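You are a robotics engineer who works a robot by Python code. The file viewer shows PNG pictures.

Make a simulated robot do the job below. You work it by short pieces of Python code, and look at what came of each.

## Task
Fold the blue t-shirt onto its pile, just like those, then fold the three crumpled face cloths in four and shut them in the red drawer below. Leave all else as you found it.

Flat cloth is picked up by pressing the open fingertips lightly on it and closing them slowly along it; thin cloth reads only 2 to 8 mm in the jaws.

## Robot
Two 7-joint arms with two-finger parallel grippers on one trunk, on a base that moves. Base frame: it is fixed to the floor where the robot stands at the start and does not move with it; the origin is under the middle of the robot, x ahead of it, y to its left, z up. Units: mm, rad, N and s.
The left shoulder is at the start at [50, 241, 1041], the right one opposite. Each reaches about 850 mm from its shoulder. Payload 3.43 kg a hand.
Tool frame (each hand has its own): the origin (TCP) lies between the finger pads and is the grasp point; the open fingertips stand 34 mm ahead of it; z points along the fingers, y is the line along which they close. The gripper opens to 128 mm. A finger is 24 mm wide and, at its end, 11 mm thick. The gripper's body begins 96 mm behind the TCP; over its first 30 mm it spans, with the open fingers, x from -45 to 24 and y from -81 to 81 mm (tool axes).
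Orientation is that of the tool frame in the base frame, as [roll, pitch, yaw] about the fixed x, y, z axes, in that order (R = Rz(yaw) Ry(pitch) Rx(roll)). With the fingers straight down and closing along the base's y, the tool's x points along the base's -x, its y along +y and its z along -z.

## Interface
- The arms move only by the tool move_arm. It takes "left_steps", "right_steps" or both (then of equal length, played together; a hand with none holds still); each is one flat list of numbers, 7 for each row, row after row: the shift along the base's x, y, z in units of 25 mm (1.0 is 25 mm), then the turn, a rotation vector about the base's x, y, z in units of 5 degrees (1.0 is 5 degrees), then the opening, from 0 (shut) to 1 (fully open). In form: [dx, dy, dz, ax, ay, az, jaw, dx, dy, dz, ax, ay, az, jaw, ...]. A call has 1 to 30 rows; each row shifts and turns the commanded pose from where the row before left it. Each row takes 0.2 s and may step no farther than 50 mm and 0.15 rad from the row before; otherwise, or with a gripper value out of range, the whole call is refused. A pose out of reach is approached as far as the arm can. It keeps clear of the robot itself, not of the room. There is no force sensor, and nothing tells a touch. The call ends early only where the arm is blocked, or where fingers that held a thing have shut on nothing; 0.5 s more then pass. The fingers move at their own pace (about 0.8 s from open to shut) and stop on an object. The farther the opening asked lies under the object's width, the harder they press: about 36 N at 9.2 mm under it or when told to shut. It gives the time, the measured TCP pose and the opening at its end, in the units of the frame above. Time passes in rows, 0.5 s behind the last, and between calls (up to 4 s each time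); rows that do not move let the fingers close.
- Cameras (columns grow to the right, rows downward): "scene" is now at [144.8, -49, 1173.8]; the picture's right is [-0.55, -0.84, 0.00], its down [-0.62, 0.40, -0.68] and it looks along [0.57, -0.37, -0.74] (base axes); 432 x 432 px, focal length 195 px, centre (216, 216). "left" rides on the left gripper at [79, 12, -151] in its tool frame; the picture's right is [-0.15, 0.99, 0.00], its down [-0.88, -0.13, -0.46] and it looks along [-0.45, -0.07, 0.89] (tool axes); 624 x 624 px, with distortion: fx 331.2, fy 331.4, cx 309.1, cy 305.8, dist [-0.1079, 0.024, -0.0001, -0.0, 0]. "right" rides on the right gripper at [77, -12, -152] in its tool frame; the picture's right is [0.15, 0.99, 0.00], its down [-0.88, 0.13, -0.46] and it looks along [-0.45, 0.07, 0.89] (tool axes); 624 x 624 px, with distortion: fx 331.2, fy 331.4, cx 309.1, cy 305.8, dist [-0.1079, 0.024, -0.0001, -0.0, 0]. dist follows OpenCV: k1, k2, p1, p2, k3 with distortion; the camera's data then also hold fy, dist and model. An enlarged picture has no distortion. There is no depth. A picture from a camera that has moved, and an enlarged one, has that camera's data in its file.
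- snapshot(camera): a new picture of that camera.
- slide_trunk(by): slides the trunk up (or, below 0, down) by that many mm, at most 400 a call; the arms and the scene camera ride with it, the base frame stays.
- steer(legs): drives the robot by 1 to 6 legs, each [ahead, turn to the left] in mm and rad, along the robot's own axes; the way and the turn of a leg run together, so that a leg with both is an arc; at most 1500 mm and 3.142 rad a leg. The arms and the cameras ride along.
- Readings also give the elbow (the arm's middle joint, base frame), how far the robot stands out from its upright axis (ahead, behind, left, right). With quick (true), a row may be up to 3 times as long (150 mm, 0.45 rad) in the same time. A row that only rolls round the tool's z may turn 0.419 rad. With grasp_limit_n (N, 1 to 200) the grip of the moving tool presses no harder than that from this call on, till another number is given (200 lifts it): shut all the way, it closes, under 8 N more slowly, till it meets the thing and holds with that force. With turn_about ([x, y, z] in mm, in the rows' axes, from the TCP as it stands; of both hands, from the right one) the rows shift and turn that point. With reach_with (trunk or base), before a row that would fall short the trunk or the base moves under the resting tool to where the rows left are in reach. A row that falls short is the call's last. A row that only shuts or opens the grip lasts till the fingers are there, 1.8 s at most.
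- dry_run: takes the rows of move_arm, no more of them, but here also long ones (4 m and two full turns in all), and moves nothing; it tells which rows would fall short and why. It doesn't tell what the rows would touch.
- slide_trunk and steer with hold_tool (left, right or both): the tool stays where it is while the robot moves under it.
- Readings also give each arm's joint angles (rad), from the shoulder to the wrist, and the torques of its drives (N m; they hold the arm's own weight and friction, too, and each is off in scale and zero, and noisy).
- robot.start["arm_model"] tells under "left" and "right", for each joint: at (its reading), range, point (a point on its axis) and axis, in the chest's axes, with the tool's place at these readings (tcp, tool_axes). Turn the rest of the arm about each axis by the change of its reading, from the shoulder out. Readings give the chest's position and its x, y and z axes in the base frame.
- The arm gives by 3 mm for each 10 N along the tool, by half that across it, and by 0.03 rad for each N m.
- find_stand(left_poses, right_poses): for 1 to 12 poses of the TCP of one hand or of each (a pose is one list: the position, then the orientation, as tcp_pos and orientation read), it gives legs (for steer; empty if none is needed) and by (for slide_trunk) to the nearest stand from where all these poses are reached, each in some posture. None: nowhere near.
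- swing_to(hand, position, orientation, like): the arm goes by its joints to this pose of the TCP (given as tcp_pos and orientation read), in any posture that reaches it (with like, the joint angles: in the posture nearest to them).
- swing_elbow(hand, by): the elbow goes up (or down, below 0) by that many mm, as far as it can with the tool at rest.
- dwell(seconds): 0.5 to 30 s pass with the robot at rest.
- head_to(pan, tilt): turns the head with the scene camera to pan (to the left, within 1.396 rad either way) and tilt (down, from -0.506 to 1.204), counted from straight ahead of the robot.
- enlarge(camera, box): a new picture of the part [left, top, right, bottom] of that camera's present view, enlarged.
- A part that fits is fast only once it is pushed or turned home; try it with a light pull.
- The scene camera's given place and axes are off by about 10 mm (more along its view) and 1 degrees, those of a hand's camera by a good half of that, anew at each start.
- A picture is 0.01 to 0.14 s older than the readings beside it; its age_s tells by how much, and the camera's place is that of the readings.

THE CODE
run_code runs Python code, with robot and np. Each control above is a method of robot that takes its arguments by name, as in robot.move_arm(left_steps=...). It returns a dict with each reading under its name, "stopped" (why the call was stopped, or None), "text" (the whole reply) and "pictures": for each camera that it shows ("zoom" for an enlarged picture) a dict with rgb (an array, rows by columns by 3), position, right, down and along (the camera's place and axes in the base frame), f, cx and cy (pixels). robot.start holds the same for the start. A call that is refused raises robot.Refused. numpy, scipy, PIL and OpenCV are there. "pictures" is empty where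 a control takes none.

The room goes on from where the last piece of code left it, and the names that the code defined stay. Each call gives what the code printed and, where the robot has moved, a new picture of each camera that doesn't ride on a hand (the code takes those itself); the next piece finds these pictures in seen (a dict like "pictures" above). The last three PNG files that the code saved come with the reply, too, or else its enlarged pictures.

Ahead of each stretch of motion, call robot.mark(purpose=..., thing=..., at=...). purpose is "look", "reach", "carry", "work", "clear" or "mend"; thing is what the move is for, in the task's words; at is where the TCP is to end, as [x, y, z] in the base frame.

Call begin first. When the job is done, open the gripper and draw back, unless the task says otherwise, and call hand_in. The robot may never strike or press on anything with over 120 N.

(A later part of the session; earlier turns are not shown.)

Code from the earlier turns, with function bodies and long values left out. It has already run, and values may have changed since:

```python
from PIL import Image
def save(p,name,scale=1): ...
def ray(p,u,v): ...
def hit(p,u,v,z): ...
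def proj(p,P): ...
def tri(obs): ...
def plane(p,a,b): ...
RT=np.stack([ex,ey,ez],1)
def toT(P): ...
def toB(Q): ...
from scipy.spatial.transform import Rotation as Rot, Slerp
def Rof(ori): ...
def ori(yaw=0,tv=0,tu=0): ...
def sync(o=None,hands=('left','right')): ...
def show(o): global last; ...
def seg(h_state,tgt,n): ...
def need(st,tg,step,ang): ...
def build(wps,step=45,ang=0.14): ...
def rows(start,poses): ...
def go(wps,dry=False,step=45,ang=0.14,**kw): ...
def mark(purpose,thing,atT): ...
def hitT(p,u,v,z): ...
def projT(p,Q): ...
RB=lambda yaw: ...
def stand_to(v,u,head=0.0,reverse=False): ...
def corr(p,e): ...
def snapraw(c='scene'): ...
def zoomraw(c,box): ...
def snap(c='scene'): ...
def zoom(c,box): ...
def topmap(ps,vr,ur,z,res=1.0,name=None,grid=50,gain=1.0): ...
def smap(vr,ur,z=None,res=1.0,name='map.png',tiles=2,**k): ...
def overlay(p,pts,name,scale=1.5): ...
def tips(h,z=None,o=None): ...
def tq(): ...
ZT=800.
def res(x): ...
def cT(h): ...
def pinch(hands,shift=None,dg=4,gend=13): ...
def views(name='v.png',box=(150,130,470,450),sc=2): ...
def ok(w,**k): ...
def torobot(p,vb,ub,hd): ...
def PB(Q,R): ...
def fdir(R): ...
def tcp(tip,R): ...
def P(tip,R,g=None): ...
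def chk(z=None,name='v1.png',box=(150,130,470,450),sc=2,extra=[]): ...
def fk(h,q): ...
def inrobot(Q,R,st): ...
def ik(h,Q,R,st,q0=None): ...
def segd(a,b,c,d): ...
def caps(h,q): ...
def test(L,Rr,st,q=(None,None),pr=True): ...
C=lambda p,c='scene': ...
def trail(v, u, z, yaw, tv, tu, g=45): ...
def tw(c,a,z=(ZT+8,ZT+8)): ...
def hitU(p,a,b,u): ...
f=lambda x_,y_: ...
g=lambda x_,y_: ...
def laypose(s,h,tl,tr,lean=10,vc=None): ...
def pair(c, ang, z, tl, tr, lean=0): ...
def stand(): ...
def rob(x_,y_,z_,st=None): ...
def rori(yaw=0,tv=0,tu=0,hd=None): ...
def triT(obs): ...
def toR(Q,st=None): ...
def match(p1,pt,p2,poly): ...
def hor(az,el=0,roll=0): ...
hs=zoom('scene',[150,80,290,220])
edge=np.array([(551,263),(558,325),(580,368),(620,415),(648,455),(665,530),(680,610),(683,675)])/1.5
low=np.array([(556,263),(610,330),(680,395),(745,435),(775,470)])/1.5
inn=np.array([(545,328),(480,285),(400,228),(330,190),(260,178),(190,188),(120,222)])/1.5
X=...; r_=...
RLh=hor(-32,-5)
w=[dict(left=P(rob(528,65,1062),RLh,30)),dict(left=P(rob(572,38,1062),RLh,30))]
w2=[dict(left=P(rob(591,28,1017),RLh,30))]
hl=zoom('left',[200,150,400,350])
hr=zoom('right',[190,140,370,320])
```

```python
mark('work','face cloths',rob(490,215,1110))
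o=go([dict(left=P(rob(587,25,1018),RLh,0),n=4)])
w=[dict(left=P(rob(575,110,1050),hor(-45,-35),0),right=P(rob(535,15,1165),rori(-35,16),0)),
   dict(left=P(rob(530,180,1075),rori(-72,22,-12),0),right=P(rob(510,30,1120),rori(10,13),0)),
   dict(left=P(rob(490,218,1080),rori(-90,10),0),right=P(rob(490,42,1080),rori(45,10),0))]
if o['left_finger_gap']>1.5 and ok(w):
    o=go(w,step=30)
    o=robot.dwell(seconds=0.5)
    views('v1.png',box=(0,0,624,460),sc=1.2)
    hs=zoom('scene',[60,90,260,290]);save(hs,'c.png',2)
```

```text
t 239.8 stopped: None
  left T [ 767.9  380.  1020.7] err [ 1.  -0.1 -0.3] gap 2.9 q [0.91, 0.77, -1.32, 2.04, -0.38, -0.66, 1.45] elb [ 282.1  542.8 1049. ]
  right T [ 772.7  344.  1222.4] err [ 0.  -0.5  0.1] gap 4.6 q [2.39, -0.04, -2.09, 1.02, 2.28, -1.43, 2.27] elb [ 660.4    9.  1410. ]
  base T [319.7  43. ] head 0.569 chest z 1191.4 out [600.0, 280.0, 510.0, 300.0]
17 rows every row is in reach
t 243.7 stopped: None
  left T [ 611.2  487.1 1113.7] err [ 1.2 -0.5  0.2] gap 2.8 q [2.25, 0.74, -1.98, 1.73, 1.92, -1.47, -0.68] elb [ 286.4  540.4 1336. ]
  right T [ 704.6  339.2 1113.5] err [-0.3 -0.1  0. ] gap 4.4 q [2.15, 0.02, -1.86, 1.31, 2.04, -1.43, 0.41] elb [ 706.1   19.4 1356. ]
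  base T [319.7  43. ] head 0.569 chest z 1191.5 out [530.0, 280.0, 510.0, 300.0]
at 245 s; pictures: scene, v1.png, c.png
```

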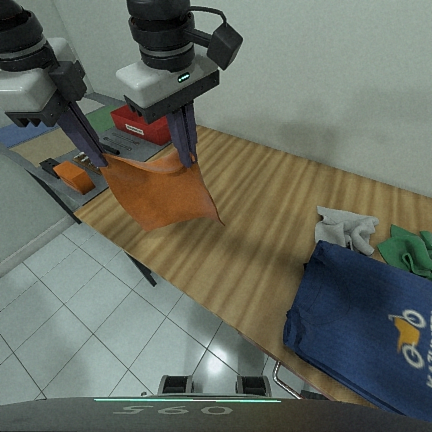

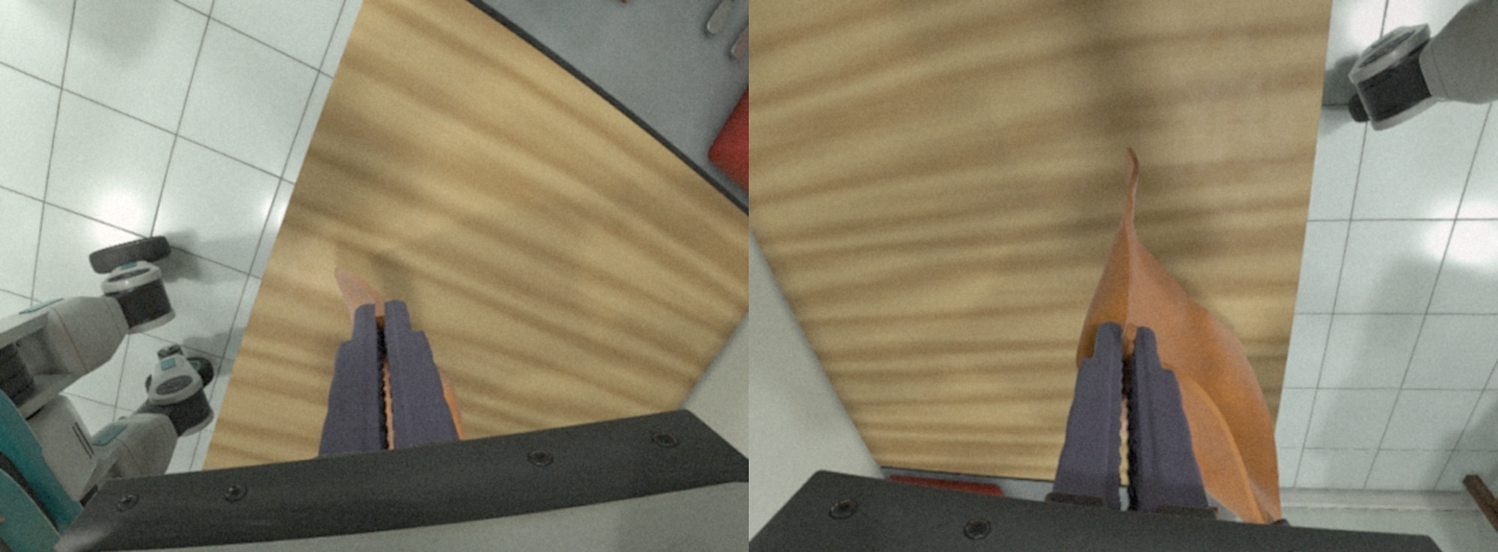

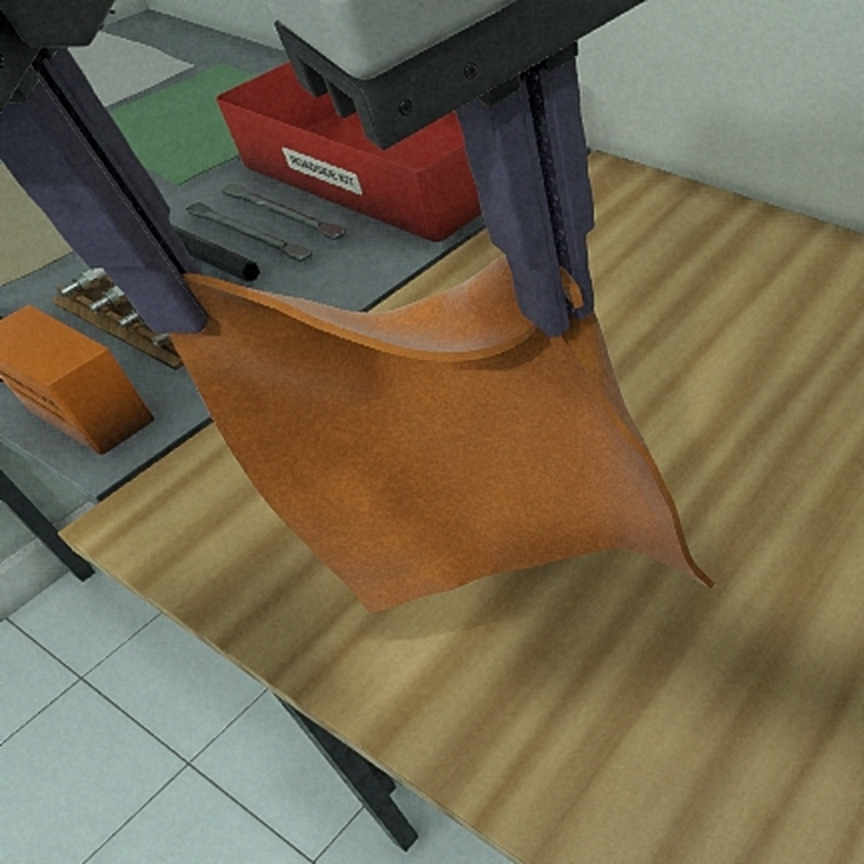

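```python
def two(x_,h,c,hw,tl,tr,yr=70,yl=-90):
    return dict(left=P(rob(x_,c+hw,ZT+h),rori(yl,tl),0),right=P(rob(x_,c-hw,ZT+h),rori(yr,tr),0))
c=125;hw=91
w=[two(450,235,c,hw,5,5),two(480,185,c,hw,0,0),two(540,130,c,hw,0,3),two(610,70,c,hw,0,8),two(670,30,c,hw,8,18)]
if ok(w):
    o=go(w,step=25)
    views('v1.png',box=(0,0,624,460),sc=1.2)
def rmap(xr,yr,z=None,res=0.45,name='map.png',gain=1.4,cam='scene',p=None):
    z=z or ZT+4;st=stand()
    if p is None:
        s=snap(cam);W=s['rgb'].shape[0]
        c_=projT(s,[rob(a,b,z) for a in xr for b in yr]);lo=np.clip(c_.min(0)-2,0,W);hi=np.clip(c_.max(0)+2,0,W)
        w_=min(W,max((hi-lo).max(),72));m=np.clip((lo+hi)/2,w_/2,W-w_/2);p=zoom(cam,[m[0]-w_/2,m[1]-w_/2,m[0]+w_/2,m[1]+w_/2])
    q=dict(p);M=RT@Rot.from_euler('z',-st[2],degrees=True).as_matrix()@RT.T
    q['position']=M@(p['position']-toB([st[0],st[1],0]))
    for k in('right','down','along'): q[k]=M@p[k]
    return topmap(q,xr,yr,z,res,name,gain=gain),p
_=rmap((380,760),(-60,320))
```

```text
13 rows right hand would fall short: row 13 (row 13: the arm would meet the robot's body; short by 15.0 mm and 0.035 rad; the last pose is in reach with the trunk moved by -50.0 mm; with reach_with the robot looks for a place from which the rows are in reach)
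at 246 s; pictures: scene, map.png
```

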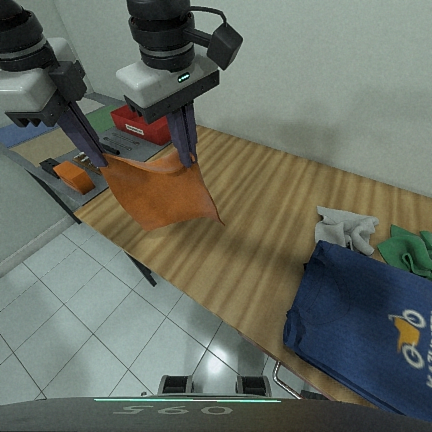

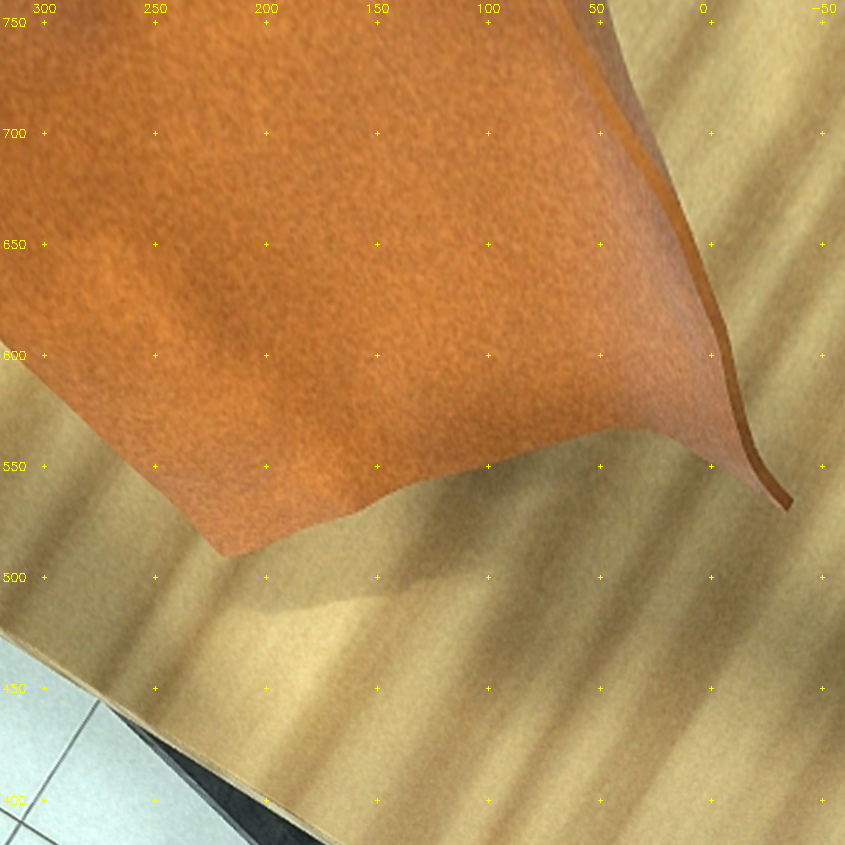

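```python
c=110
w=[two(450,235,c,hw,5,5),two(478,185,c,hw,0,2),two(535,130,c,hw,0,8),two(605,70,c,hw,0,16),two(662,30,c,hw,8,25)]
if ok(w):
    o=go(w,step=25)
    views('v1.png',box=(0,0,624,460),sc=1.2)
    _=rmap((380,760),(-60,320))
```

```text
13 rows every row is in reach
t 250.2 stopped: None
  left T [765.7 566.  863. ] err [ 0.6 -0.5 -0.7] gap 2.8 q [1.57, 0.25, -2.05, 0.72, 1.88, -1.13, -1.13] elb [ 456.1  485.1 1182. ]
  right T [853.8 407.3 861.3] err [-1.2 -0.7  0.5] gap 4.4 q [1.59, -0.13, -2.15, 0.84, 1.58, -0.92, -0.13] elb [ 719.3   78.7 1187. ]
  base T [319.7  43. ] head 0.569 chest z 1191.8 out [710.0, 280.0, 370.0, 300.0]
at 250 s; pictures: scene, v1.png, map.png
```

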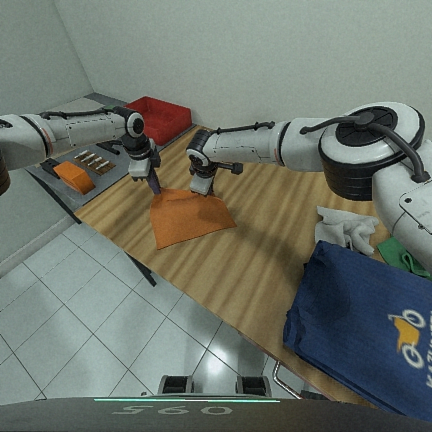

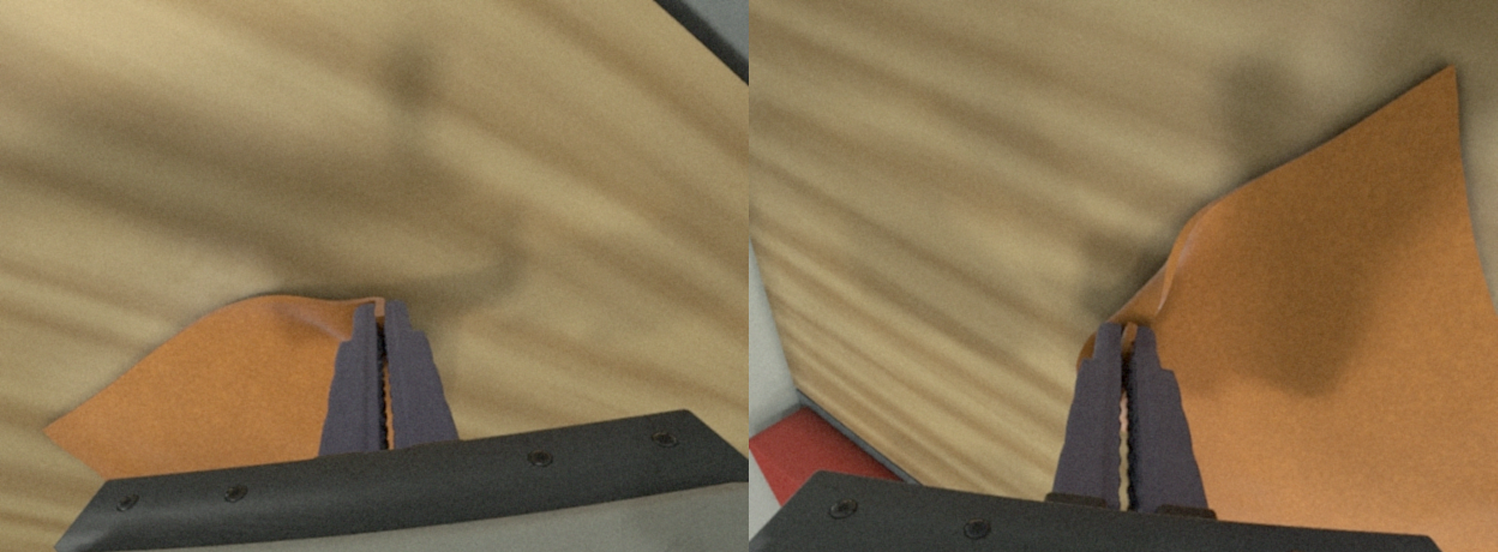

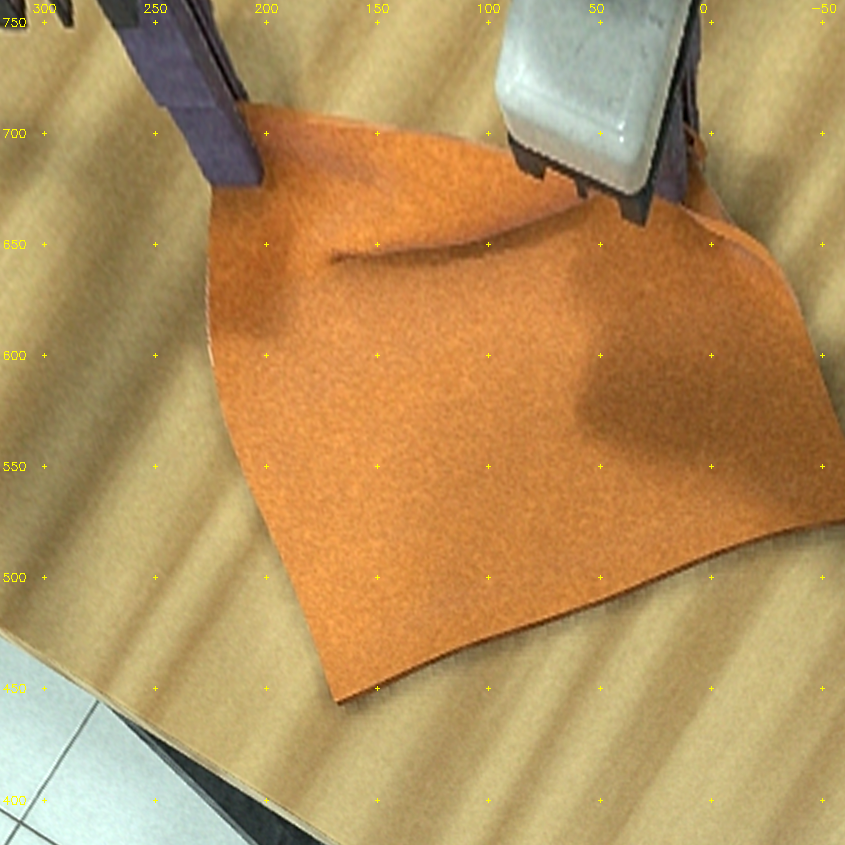

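```python
def lean(az,t,yaw): 
    "hand with given yaw, fingers leaning t deg toward robot-frame azimuth az"
    a=np.radians(az);return rori(yaw,t*np.cos(a),t*np.sin(a))
mark('work','face cloths',rob(474,165,845))
w=[dict(left=P(rob(635,212,ZT+70),lean(10,15,-80),0),right=P(rob(655,35,ZT+50),lean(5,24,68),0)),
   dict(left=P(rob(570,198,ZT+85),lean(19,25,-72),0),right=P(rob(622,30,ZT+55),lean(10,22,66),0)),
   dict(left=P(rob(510,178,ZT+62),lean(19,38,-71),0),right=P(rob(590,20,ZT+45),lean(19,22,64),0)),
   dict(left=P(rob(478,166,ZT+26),lean(19,46,-71),0),right=P(rob(571,14,ZT+30),lean(19,22,64),0))]
if ok(w):
    o=go(w,step=20)
    views('v1.png',box=(0,0,624,460),sc=1.2)
    _=rmap((380,760),(-110,270))
```

```text
8 rows every row is in reach
t 253.6 stopped: None
  left T [619.  421.5 848.6] err [ 1.2  0.3 -1. ] gap 2.8 q [1.56, 0.42, -2.23, 2.12, 0.53, -1.53, 0.77] elb [ 414.9  521.6 1176. ]
  right T [784.5 352.  862.3] err [-0.8 -0.5  0.8] gap 4.4 q [1.73, 0.09, -2.17, 1.4, 1.47, -0.82, 0.3] elb [ 757.8   23.5 1229. ]
  base T [319.7  43. ] head 0.569 chest z 1191.3 out [590.0, 280.0, 420.0, 320.0]
at 254 s; pictures: scene, v1.png, map.png
```

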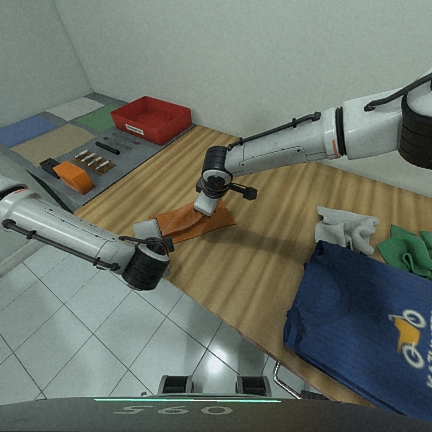

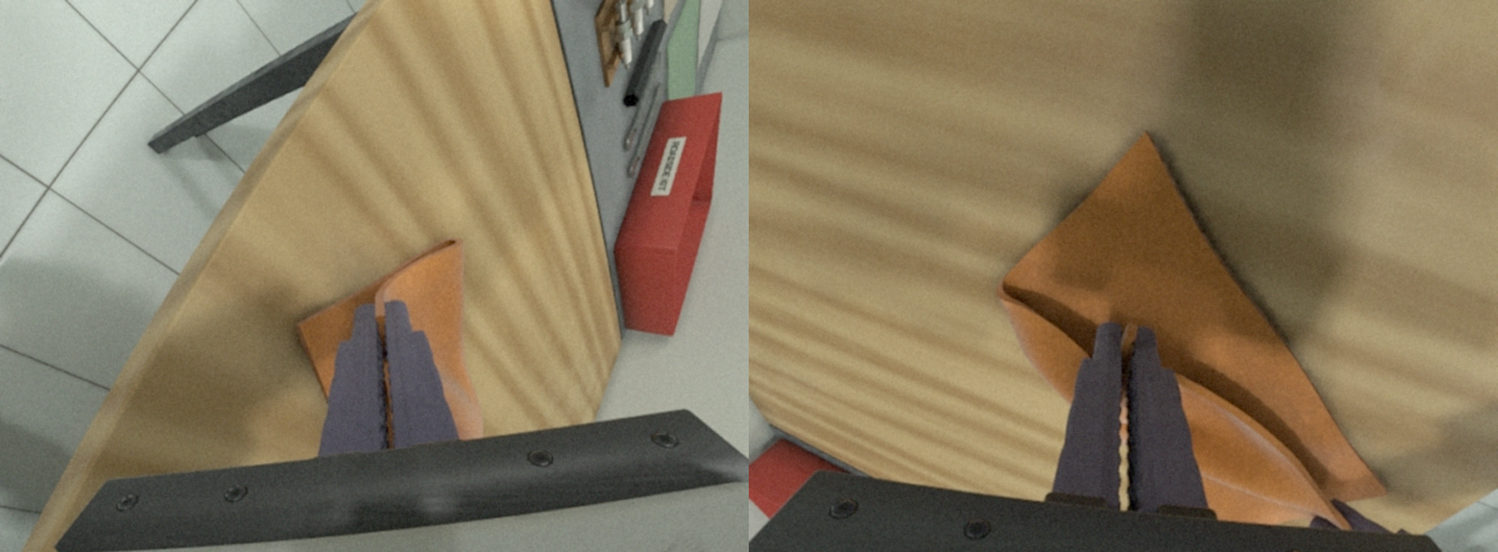

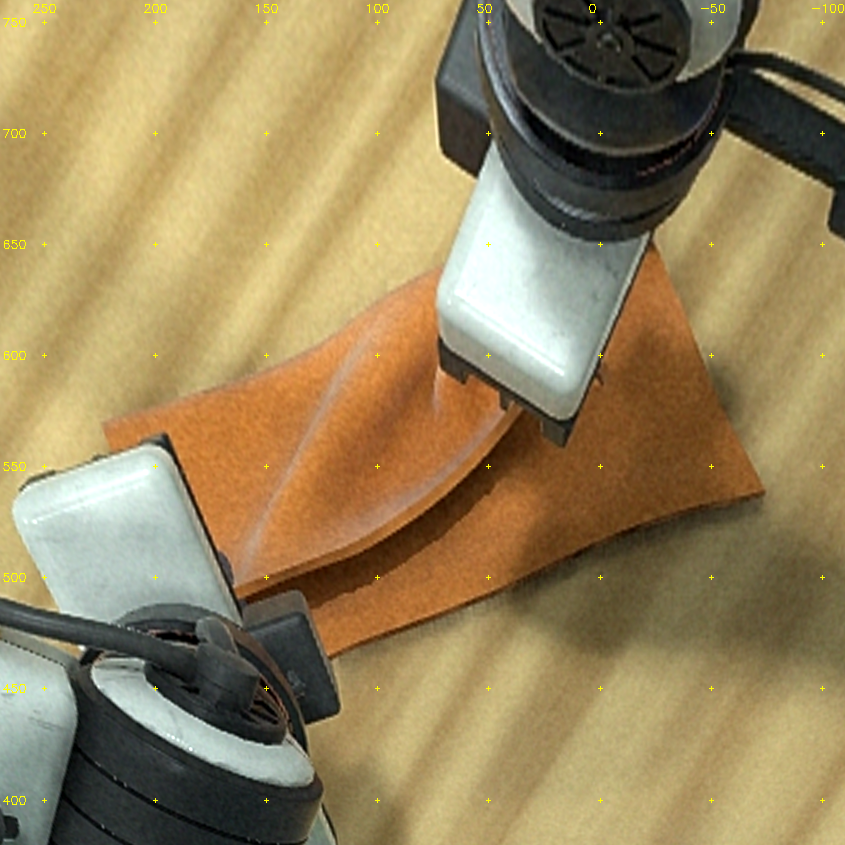

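```python
o=go([dict(left=P(rob(476,166,ZT+18),lean(19,46,-71),0),right=P(rob(556,-32,ZT+24),lean(19,15,64),0))],step=14)
views('v1.png',box=(60,60,564,460),sc=1.5)
_=rmap((380,760),(-110,270))
```

```text
t 254.9 stopped: None
  left T [619.  418.4 841.1] err [ 2.9 -1.8 -0.5] gap 2.8 q [1.54, 0.41, -2.24, 2.11, 0.5, -1.54, 0.78] elb [ 416.7  520.1 1169. ]
  right T [794.2 309.4 857.8] err [-5.7  0.6  1. ] gap 4.6 q [1.72, 0.2, -2.13, 1.43, 1.59, -0.89, 0.13] elb [ 773.3   -6.8 1225. ]
  base T [319.7  43. ] head 0.569 chest z 1191.3 out [590.0, 280.0, 420.0, 360.0]
at 255 s; pictures: scene, v1.png, map.png
```

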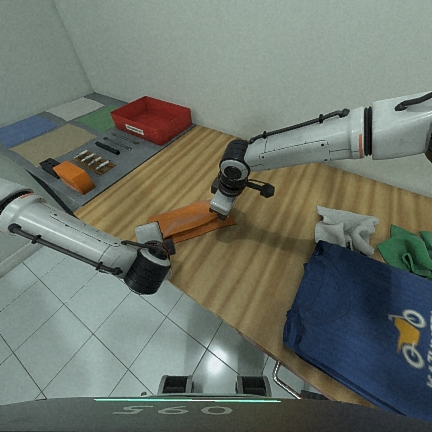

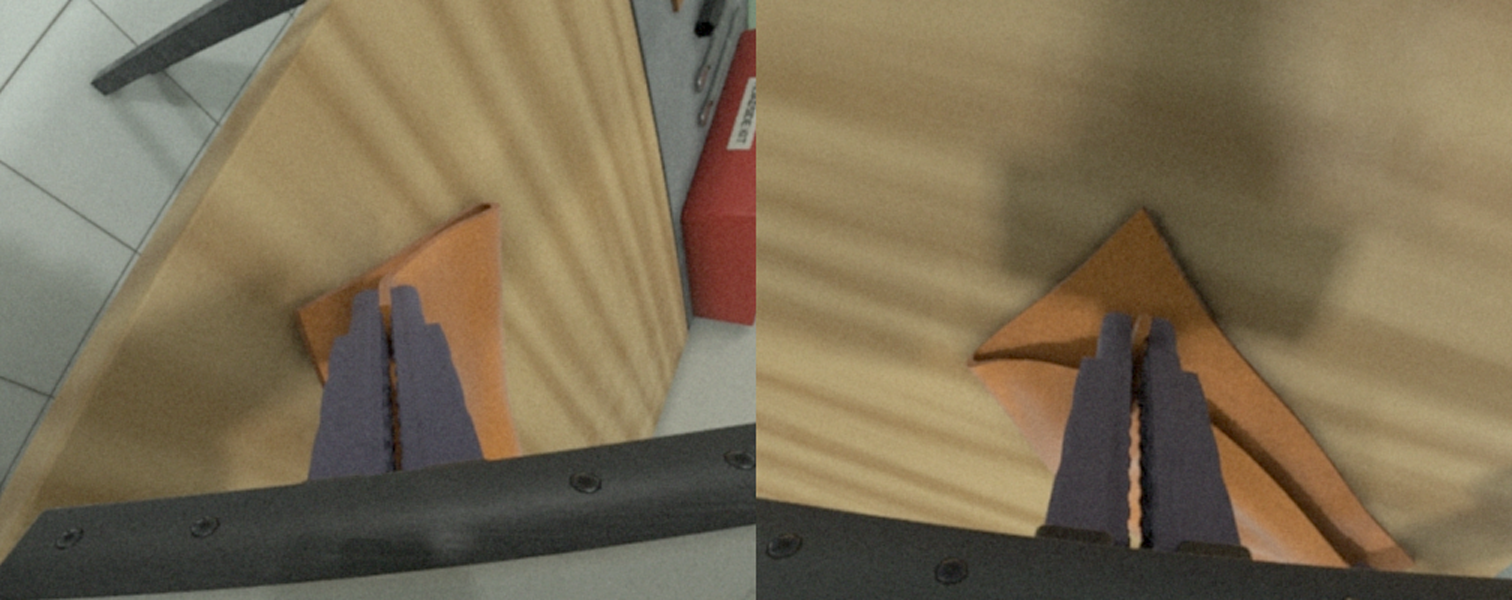

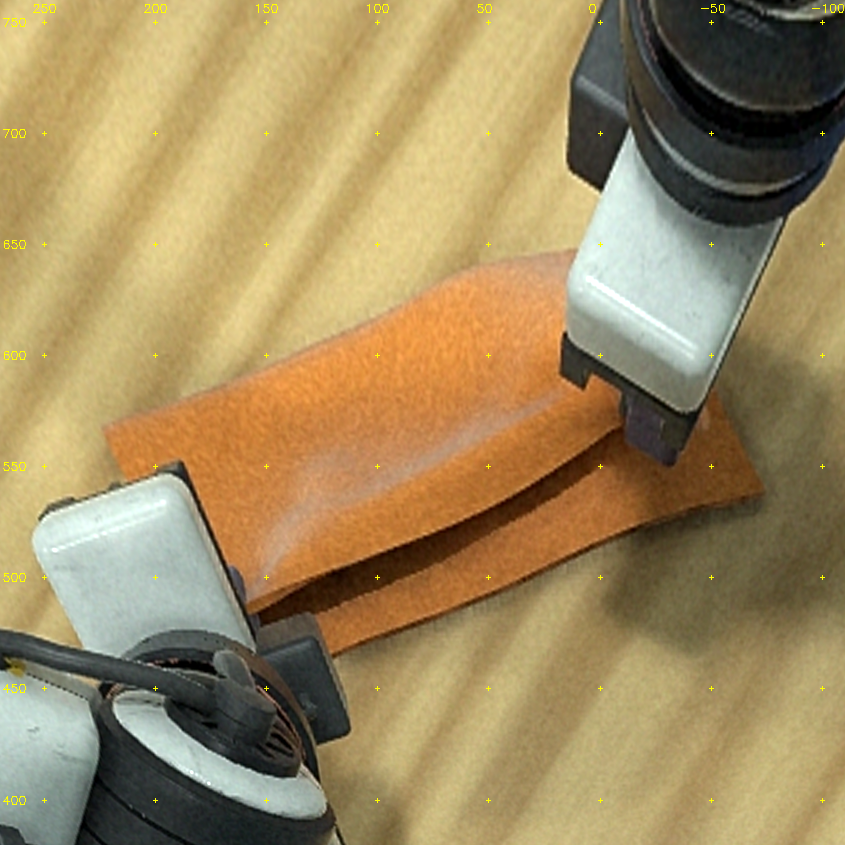

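```python
mark('clear','face cloths',rob(430,190,930))
w=[dict(left=P(rob(474,168,ZT+18),lean(19,46,-71),0),right=P(rob(552,-24,ZT+24),lean(19,15,64),0)),
   dict(right=P(rob(550,-27,ZT+28),lean(19,15,64),30),n=3),
   dict(left=P(rob(473,168,ZT+22),lean(19,46,-71),16),right=P(rob(540,-45,ZT+60),lean(19,12,64),30),n=2),
   dict(left=P(rob(440,157,ZT+32),lean(19,46,-71),18),right=P(rob(530,-80,ZT+95),lean(19,10,64),40)),
   dict(left=P(rob(440,290,ZT+120),lean(19,15,-50),40),right=P(rob(520,-150,ZT+130),lean(19,5,30),40))]
if ok(w):
    o=go(w,step=30)
    _=rmap((380,760),(-110,270))
```

```text
13 rows every row is in reach
t 258.3 stopped: None
  left T [529.4 517.  952.1] err [ 0.7 -0.5 -0.7] gap 39.7 q [1.91, 1.09, -2.0, 2.14, 1.37, -1.32, 0.19] elb [ 216.2  578.3 1236. ]
  right T [836.2 193.1 963.9] err [-0.5 -1.5  0. ] gap 39.7 q [1.97, 0.51, -2.12, 1.6, 1.88, -1.16, 0.43] elb [ 785.9 -107.2 1290. ]
  base T [319.7  43. ] head 0.569 chest z 1191.1 out [560.0, 280.0, 580.0, 450.0]
at 258 s; pictures: scene, map.png
```

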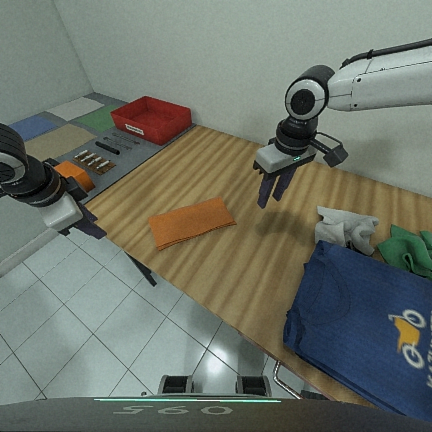

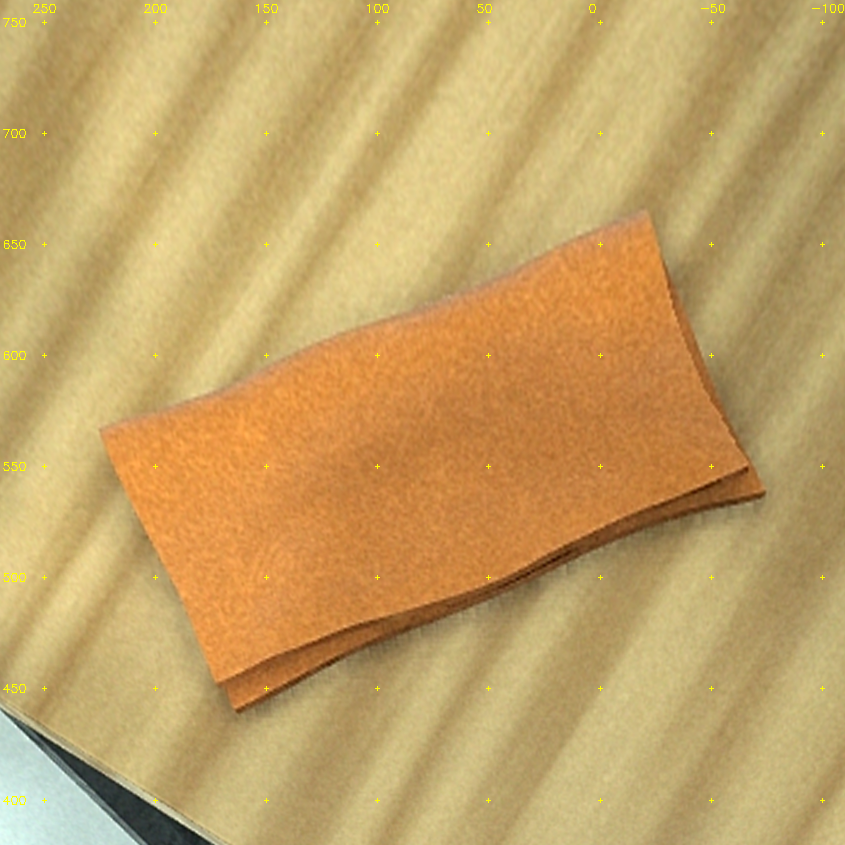

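```python
av=np.array([-0.37,0.929,0]);pc=np.array([602,-44,0])+29*av
RR=rori(21.7,2)
mark('reach','face cloths',rob(pc[0],pc[1],840))
w=[dict(right=P(rob(pc[0]-8,pc[1]-15,ZT+60),RR,46)),dict(right=P(rob(pc[0],pc[1],ZT+30),RR,46))]
if ok(w+[dict(right=P(rob(pc[0],pc[1],ZT+3),RR,46))]):
    o=go(w,step=40)
    def chk1(h,z,name='r.png',sc=2.5):
        p=snap(h);im=overlay(p,tips(h,z),None,sc)[int(80*sc):int(440*sc),int(110*sc):int(510*sc)];Image.fromarray(np.clip(255*(im/255)**.75,0,255).astype(np.uint8)).save(name);return p
    _=chk1('right',ZT+8)
```

```text
6 rows every row is in reach
t 259.8 stopped: None
  left T [529.5 516.8 952.1] err [ 0.8 -0.7 -0.7] gap 39.7 q [1.91, 1.09, -2.0, 2.14, 1.36, -1.32, 0.2] elb [ 216.2  578.3 1237. ]
  right T [824.9 345.6 864.5] err [-1.1 -1.   0.5] gap 45.7 q [1.58, -0.08, -2.06, 0.73, 1.94, -1.24, 0.38] elb [ 728.2   68.4 1185. ]
  base T [319.7  43. ] head 0.569 chest z 1192.2 out [630.0, 280.0, 580.0, 300.0]
at 260 s; pictures: scene, r.png
```

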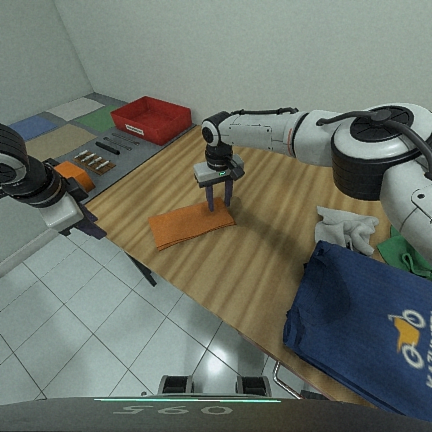

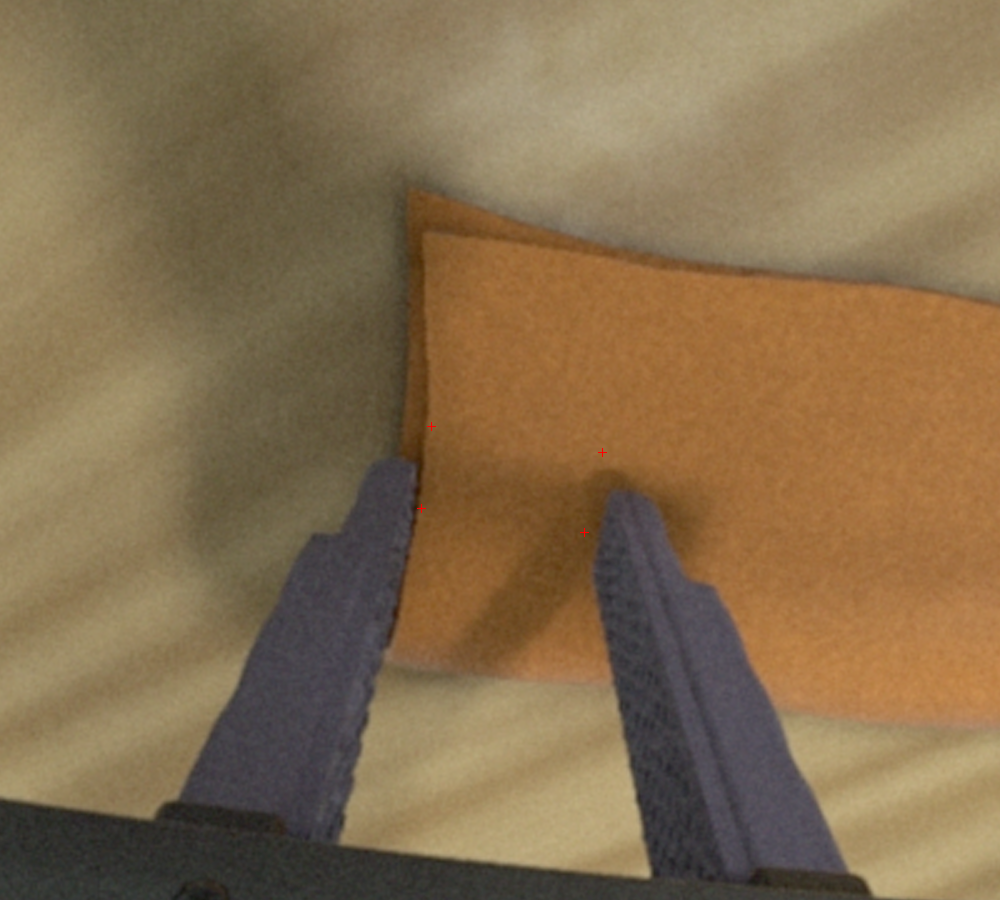

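```python
pc=pc+7*av+np.array([-4,-1.5,0])
o=go([dict(right=P(rob(pc[0],pc[1],ZT+3),RR,46),n=3)])
def rvec(v_): return Rot.from_euler('z',stand()[2],degrees=True).apply(np.array(v_,float))
mark('work','face cloths',rob(523,157,860))
o=pinch(['right'],{'right':rvec(18*av)})
_=chk1('right',ZT+8)
```

```text
t 260.7 stopped: None
  left T [529.3 516.5 952.6] err [ 0.6 -1.  -0.2] gap 39.7 q [1.91, 1.09, -2.0, 2.14, 1.37, -1.32, 0.19] elb [ 216.2  578.3 1236. ]
  right T [819.3 346.  841.2] err [ 1.6 -1.2  4.2] gap 45.5 q [1.56, -0.1, -2.13, 0.73, 1.97, -1.18, 0.39] elb [ 724.8   71.3 1177. ]
  base T [319.7  43. ] head 0.569 chest z 1190.7 out [630.0, 280.0, 580.0, 300.0]
t 263.5 stopped: None
  left T [529.2 516.5 952.3] err [ 0.5 -1.  -0.5] gap 39.7 q [1.91, 1.09, -2.0, 2.14, 1.37, -1.32, 0.19] elb [ 216.2  578.3 1236. ]
  right T [807.  355.1 841.6] err [ 2.7 -1.8  4.6] gap 8.2 q [1.56, -0.13, -2.12, 0.73, 1.95, -1.18, 0.42] elb [ 718.4   78.3 1176. ]
  base T [319.7  43. ] head 0.569 chest z 1190.5 out [620.0, 280.0, 580.0, 300.0]
at 264 s; pictures: scene, r.png
```

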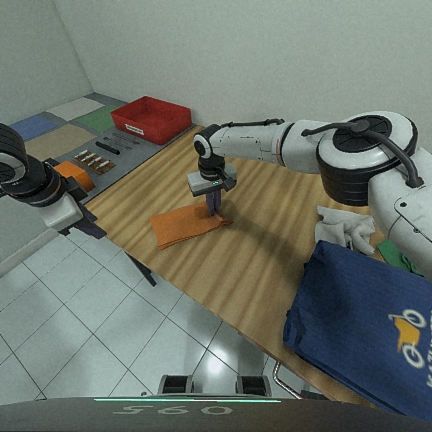

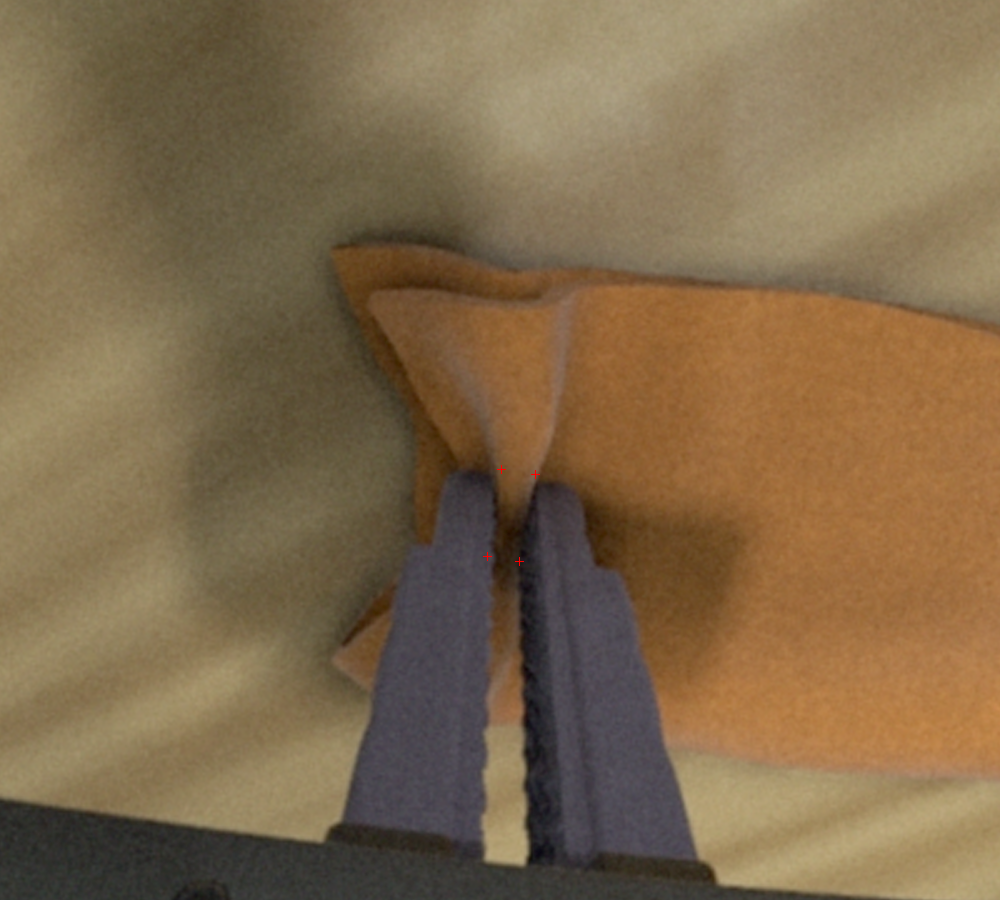

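```python
t0=np.array([*toR(cT('right')+34*fdir(RR))[:2],0]);print(t0)
def f2(s,h,t): return dict(right=P(rob(t0[0]+av[0]*s,t0[1]+av[1]*s,ZT+h),lean(75,t,21.7),0))
w=[f2(8,30,3),f2(40,58,6),f2(85,66,10),f2(125,52,14),f2(150,30,17)]
if ok(w):
    o=go(w,step=18)
    _=chk1('right',ZT+8)
    _=rmap((380,760),(-110,270))
```

```text
[578.6   3.3   0. ]
5 rows every row is in reach
t 266.7 stopped: None
  left T [529.5 516.8 952.1] err [ 0.8 -0.7 -0.7] gap 39.7 q [1.91, 1.09, -2.0, 2.14, 1.37, -1.32, 0.19] elb [ 216.2  578.3 1236. ]
  right T [686.4 434.7 863.6] err [-0.1 -0.8  1.1] gap 7.7 q [1.6, -0.16, -2.03, 0.98, 1.96, -0.92, 0.66] elb [ 711.6   86.2 1191. ]
  base T [319.7  43. ] head 0.569 chest z 1191.0 out [560.0, 280.0, 580.0, 300.0]
at 267 s; pictures: scene, r.png, map.png
```

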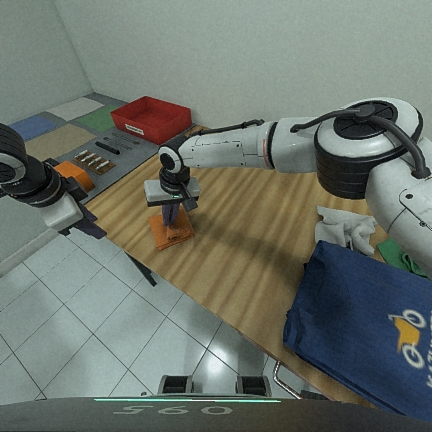

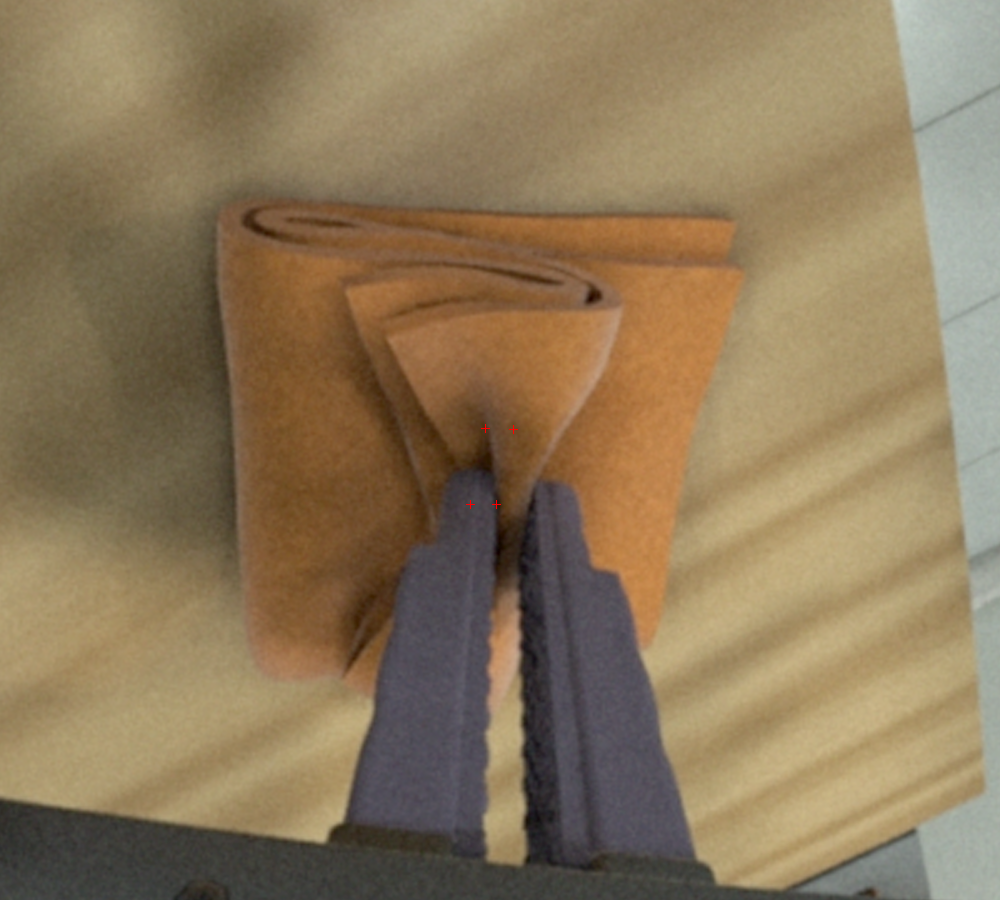

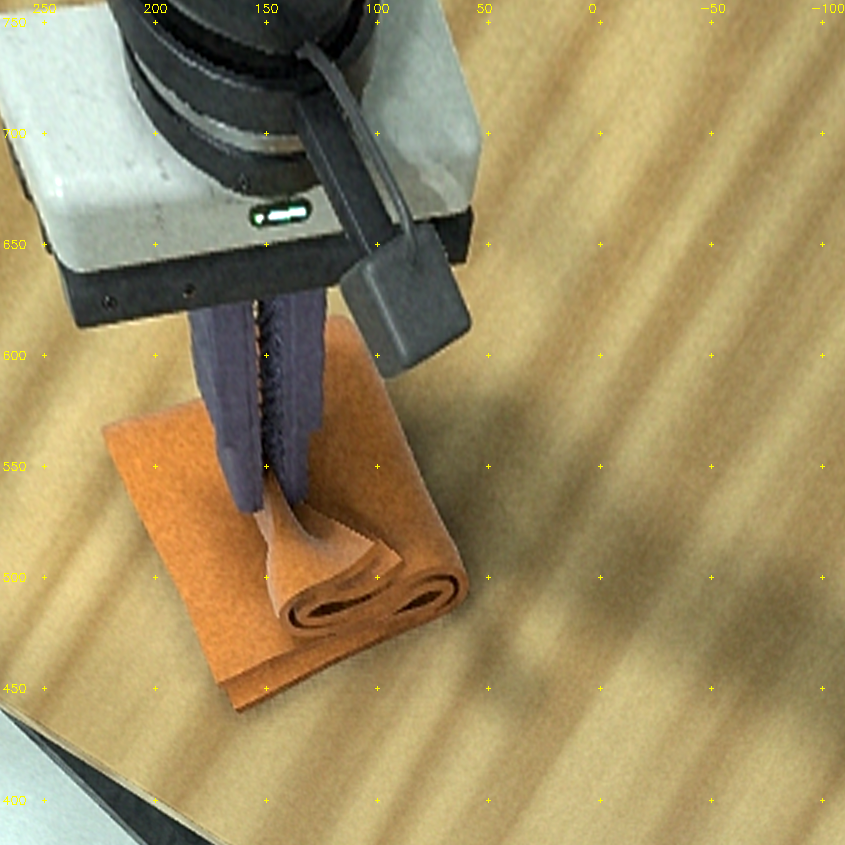

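```python
d_=f2(155,40,17);d_['right']=(d_['right'][0],d_['right'][1],50)
o=go([dict(d_,n=4)])
_=chk1('right',ZT+8)
_=rmap((420,680),(0,260),res=0.35)
```

```text
t 267.9 stopped: None
  left T [529.5 516.8 952. ] err [ 0.8 -0.7 -0.8] gap 39.7 q [1.91, 1.09, -2.0, 2.14, 1.37, -1.32, 0.19] elb [ 216.2  578.3 1236. ]
  right T [682.3 438.  873.2] err [-0.1 -0.5  0.7] gap 49.8 q [1.62, -0.17, -2.02, 0.98, 1.96, -0.94, 0.67] elb [ 709.5   88.6 1197. ]
  base T [319.7  43. ] head 0.569 chest z 1191.0 out [560.0, 280.0, 580.0, 300.0]
at 268 s; pictures: scene, r.png, map.png
```

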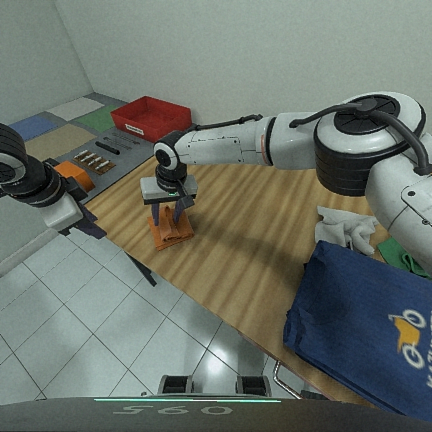

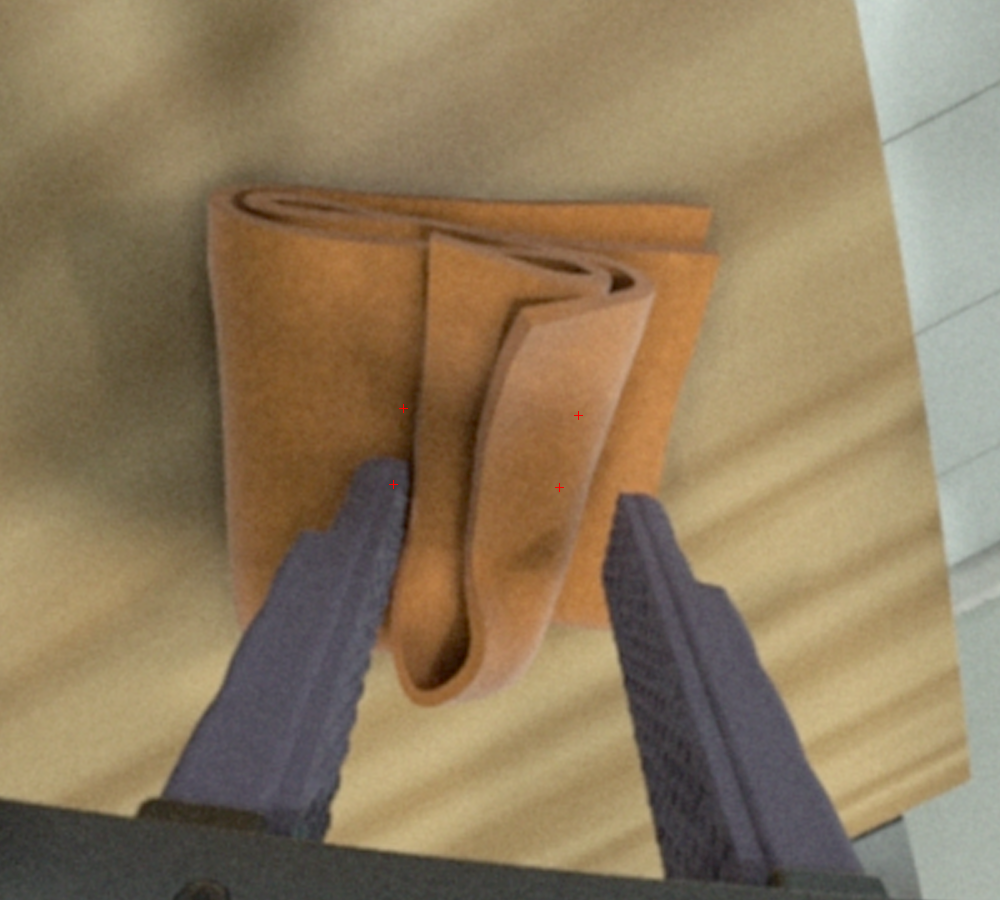

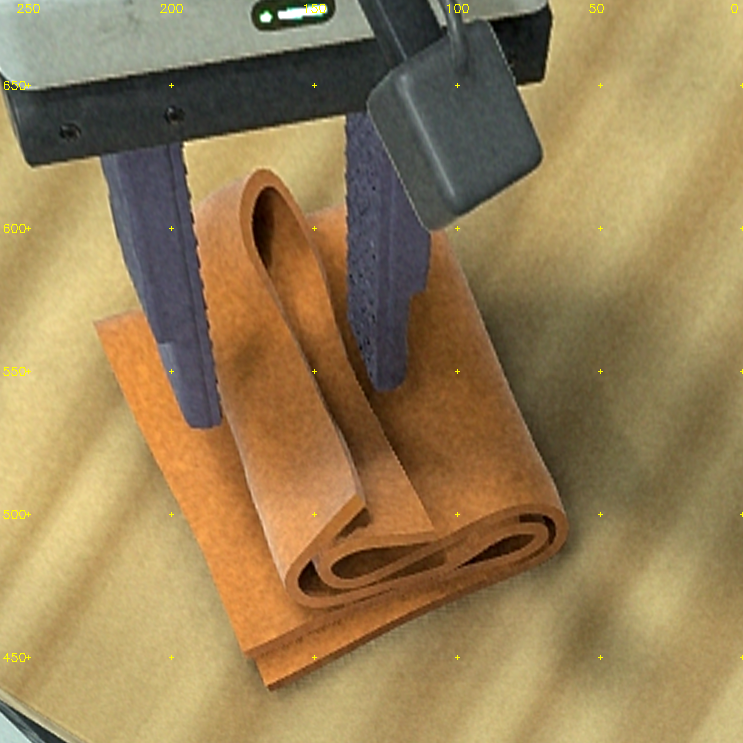

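```python
def br(sf,zl,t,g=70):
    a=np.radians(t*0.8);d_=f2(sf+g/2*np.cos(a),zl+(g/2+11)*np.sin(a)+2,t);return dict(right=(d_['right'][0],d_['right'][1],g))
w=[dict(br(125,24,18),n=2),br(170,25,24),br(205,28,29),br(212,70,29)]
if ok(w):
    o=go(w,step=14)
    _=chk1('right',ZT+8)
    _=rmap((420,680),(0,260),res=0.35)
```

```text
5 rows every row is in reach
t 270.6 stopped: None
  left T [529.5 516.8 952.1] err [ 0.8 -0.7 -0.7] gap 39.7 q [1.91, 1.09, -2.0, 2.14, 1.36, -1.32, 0.2] elb [ 216.2  578.3 1237. ]
  right T [611.9 482.9 920.1] err [-0.  -1.4  0.2] gap 69.8 q [1.68, -0.19, -1.96, 1.14, 1.88, -0.74, 0.87] elb [ 703.    93.4 1217. ]
  base T [319.7  43. ] head 0.569 chest z 1192.6 out [520.0, 280.0, 580.0, 300.0]
at 271 s; pictures: scene, r.png, map.png
```

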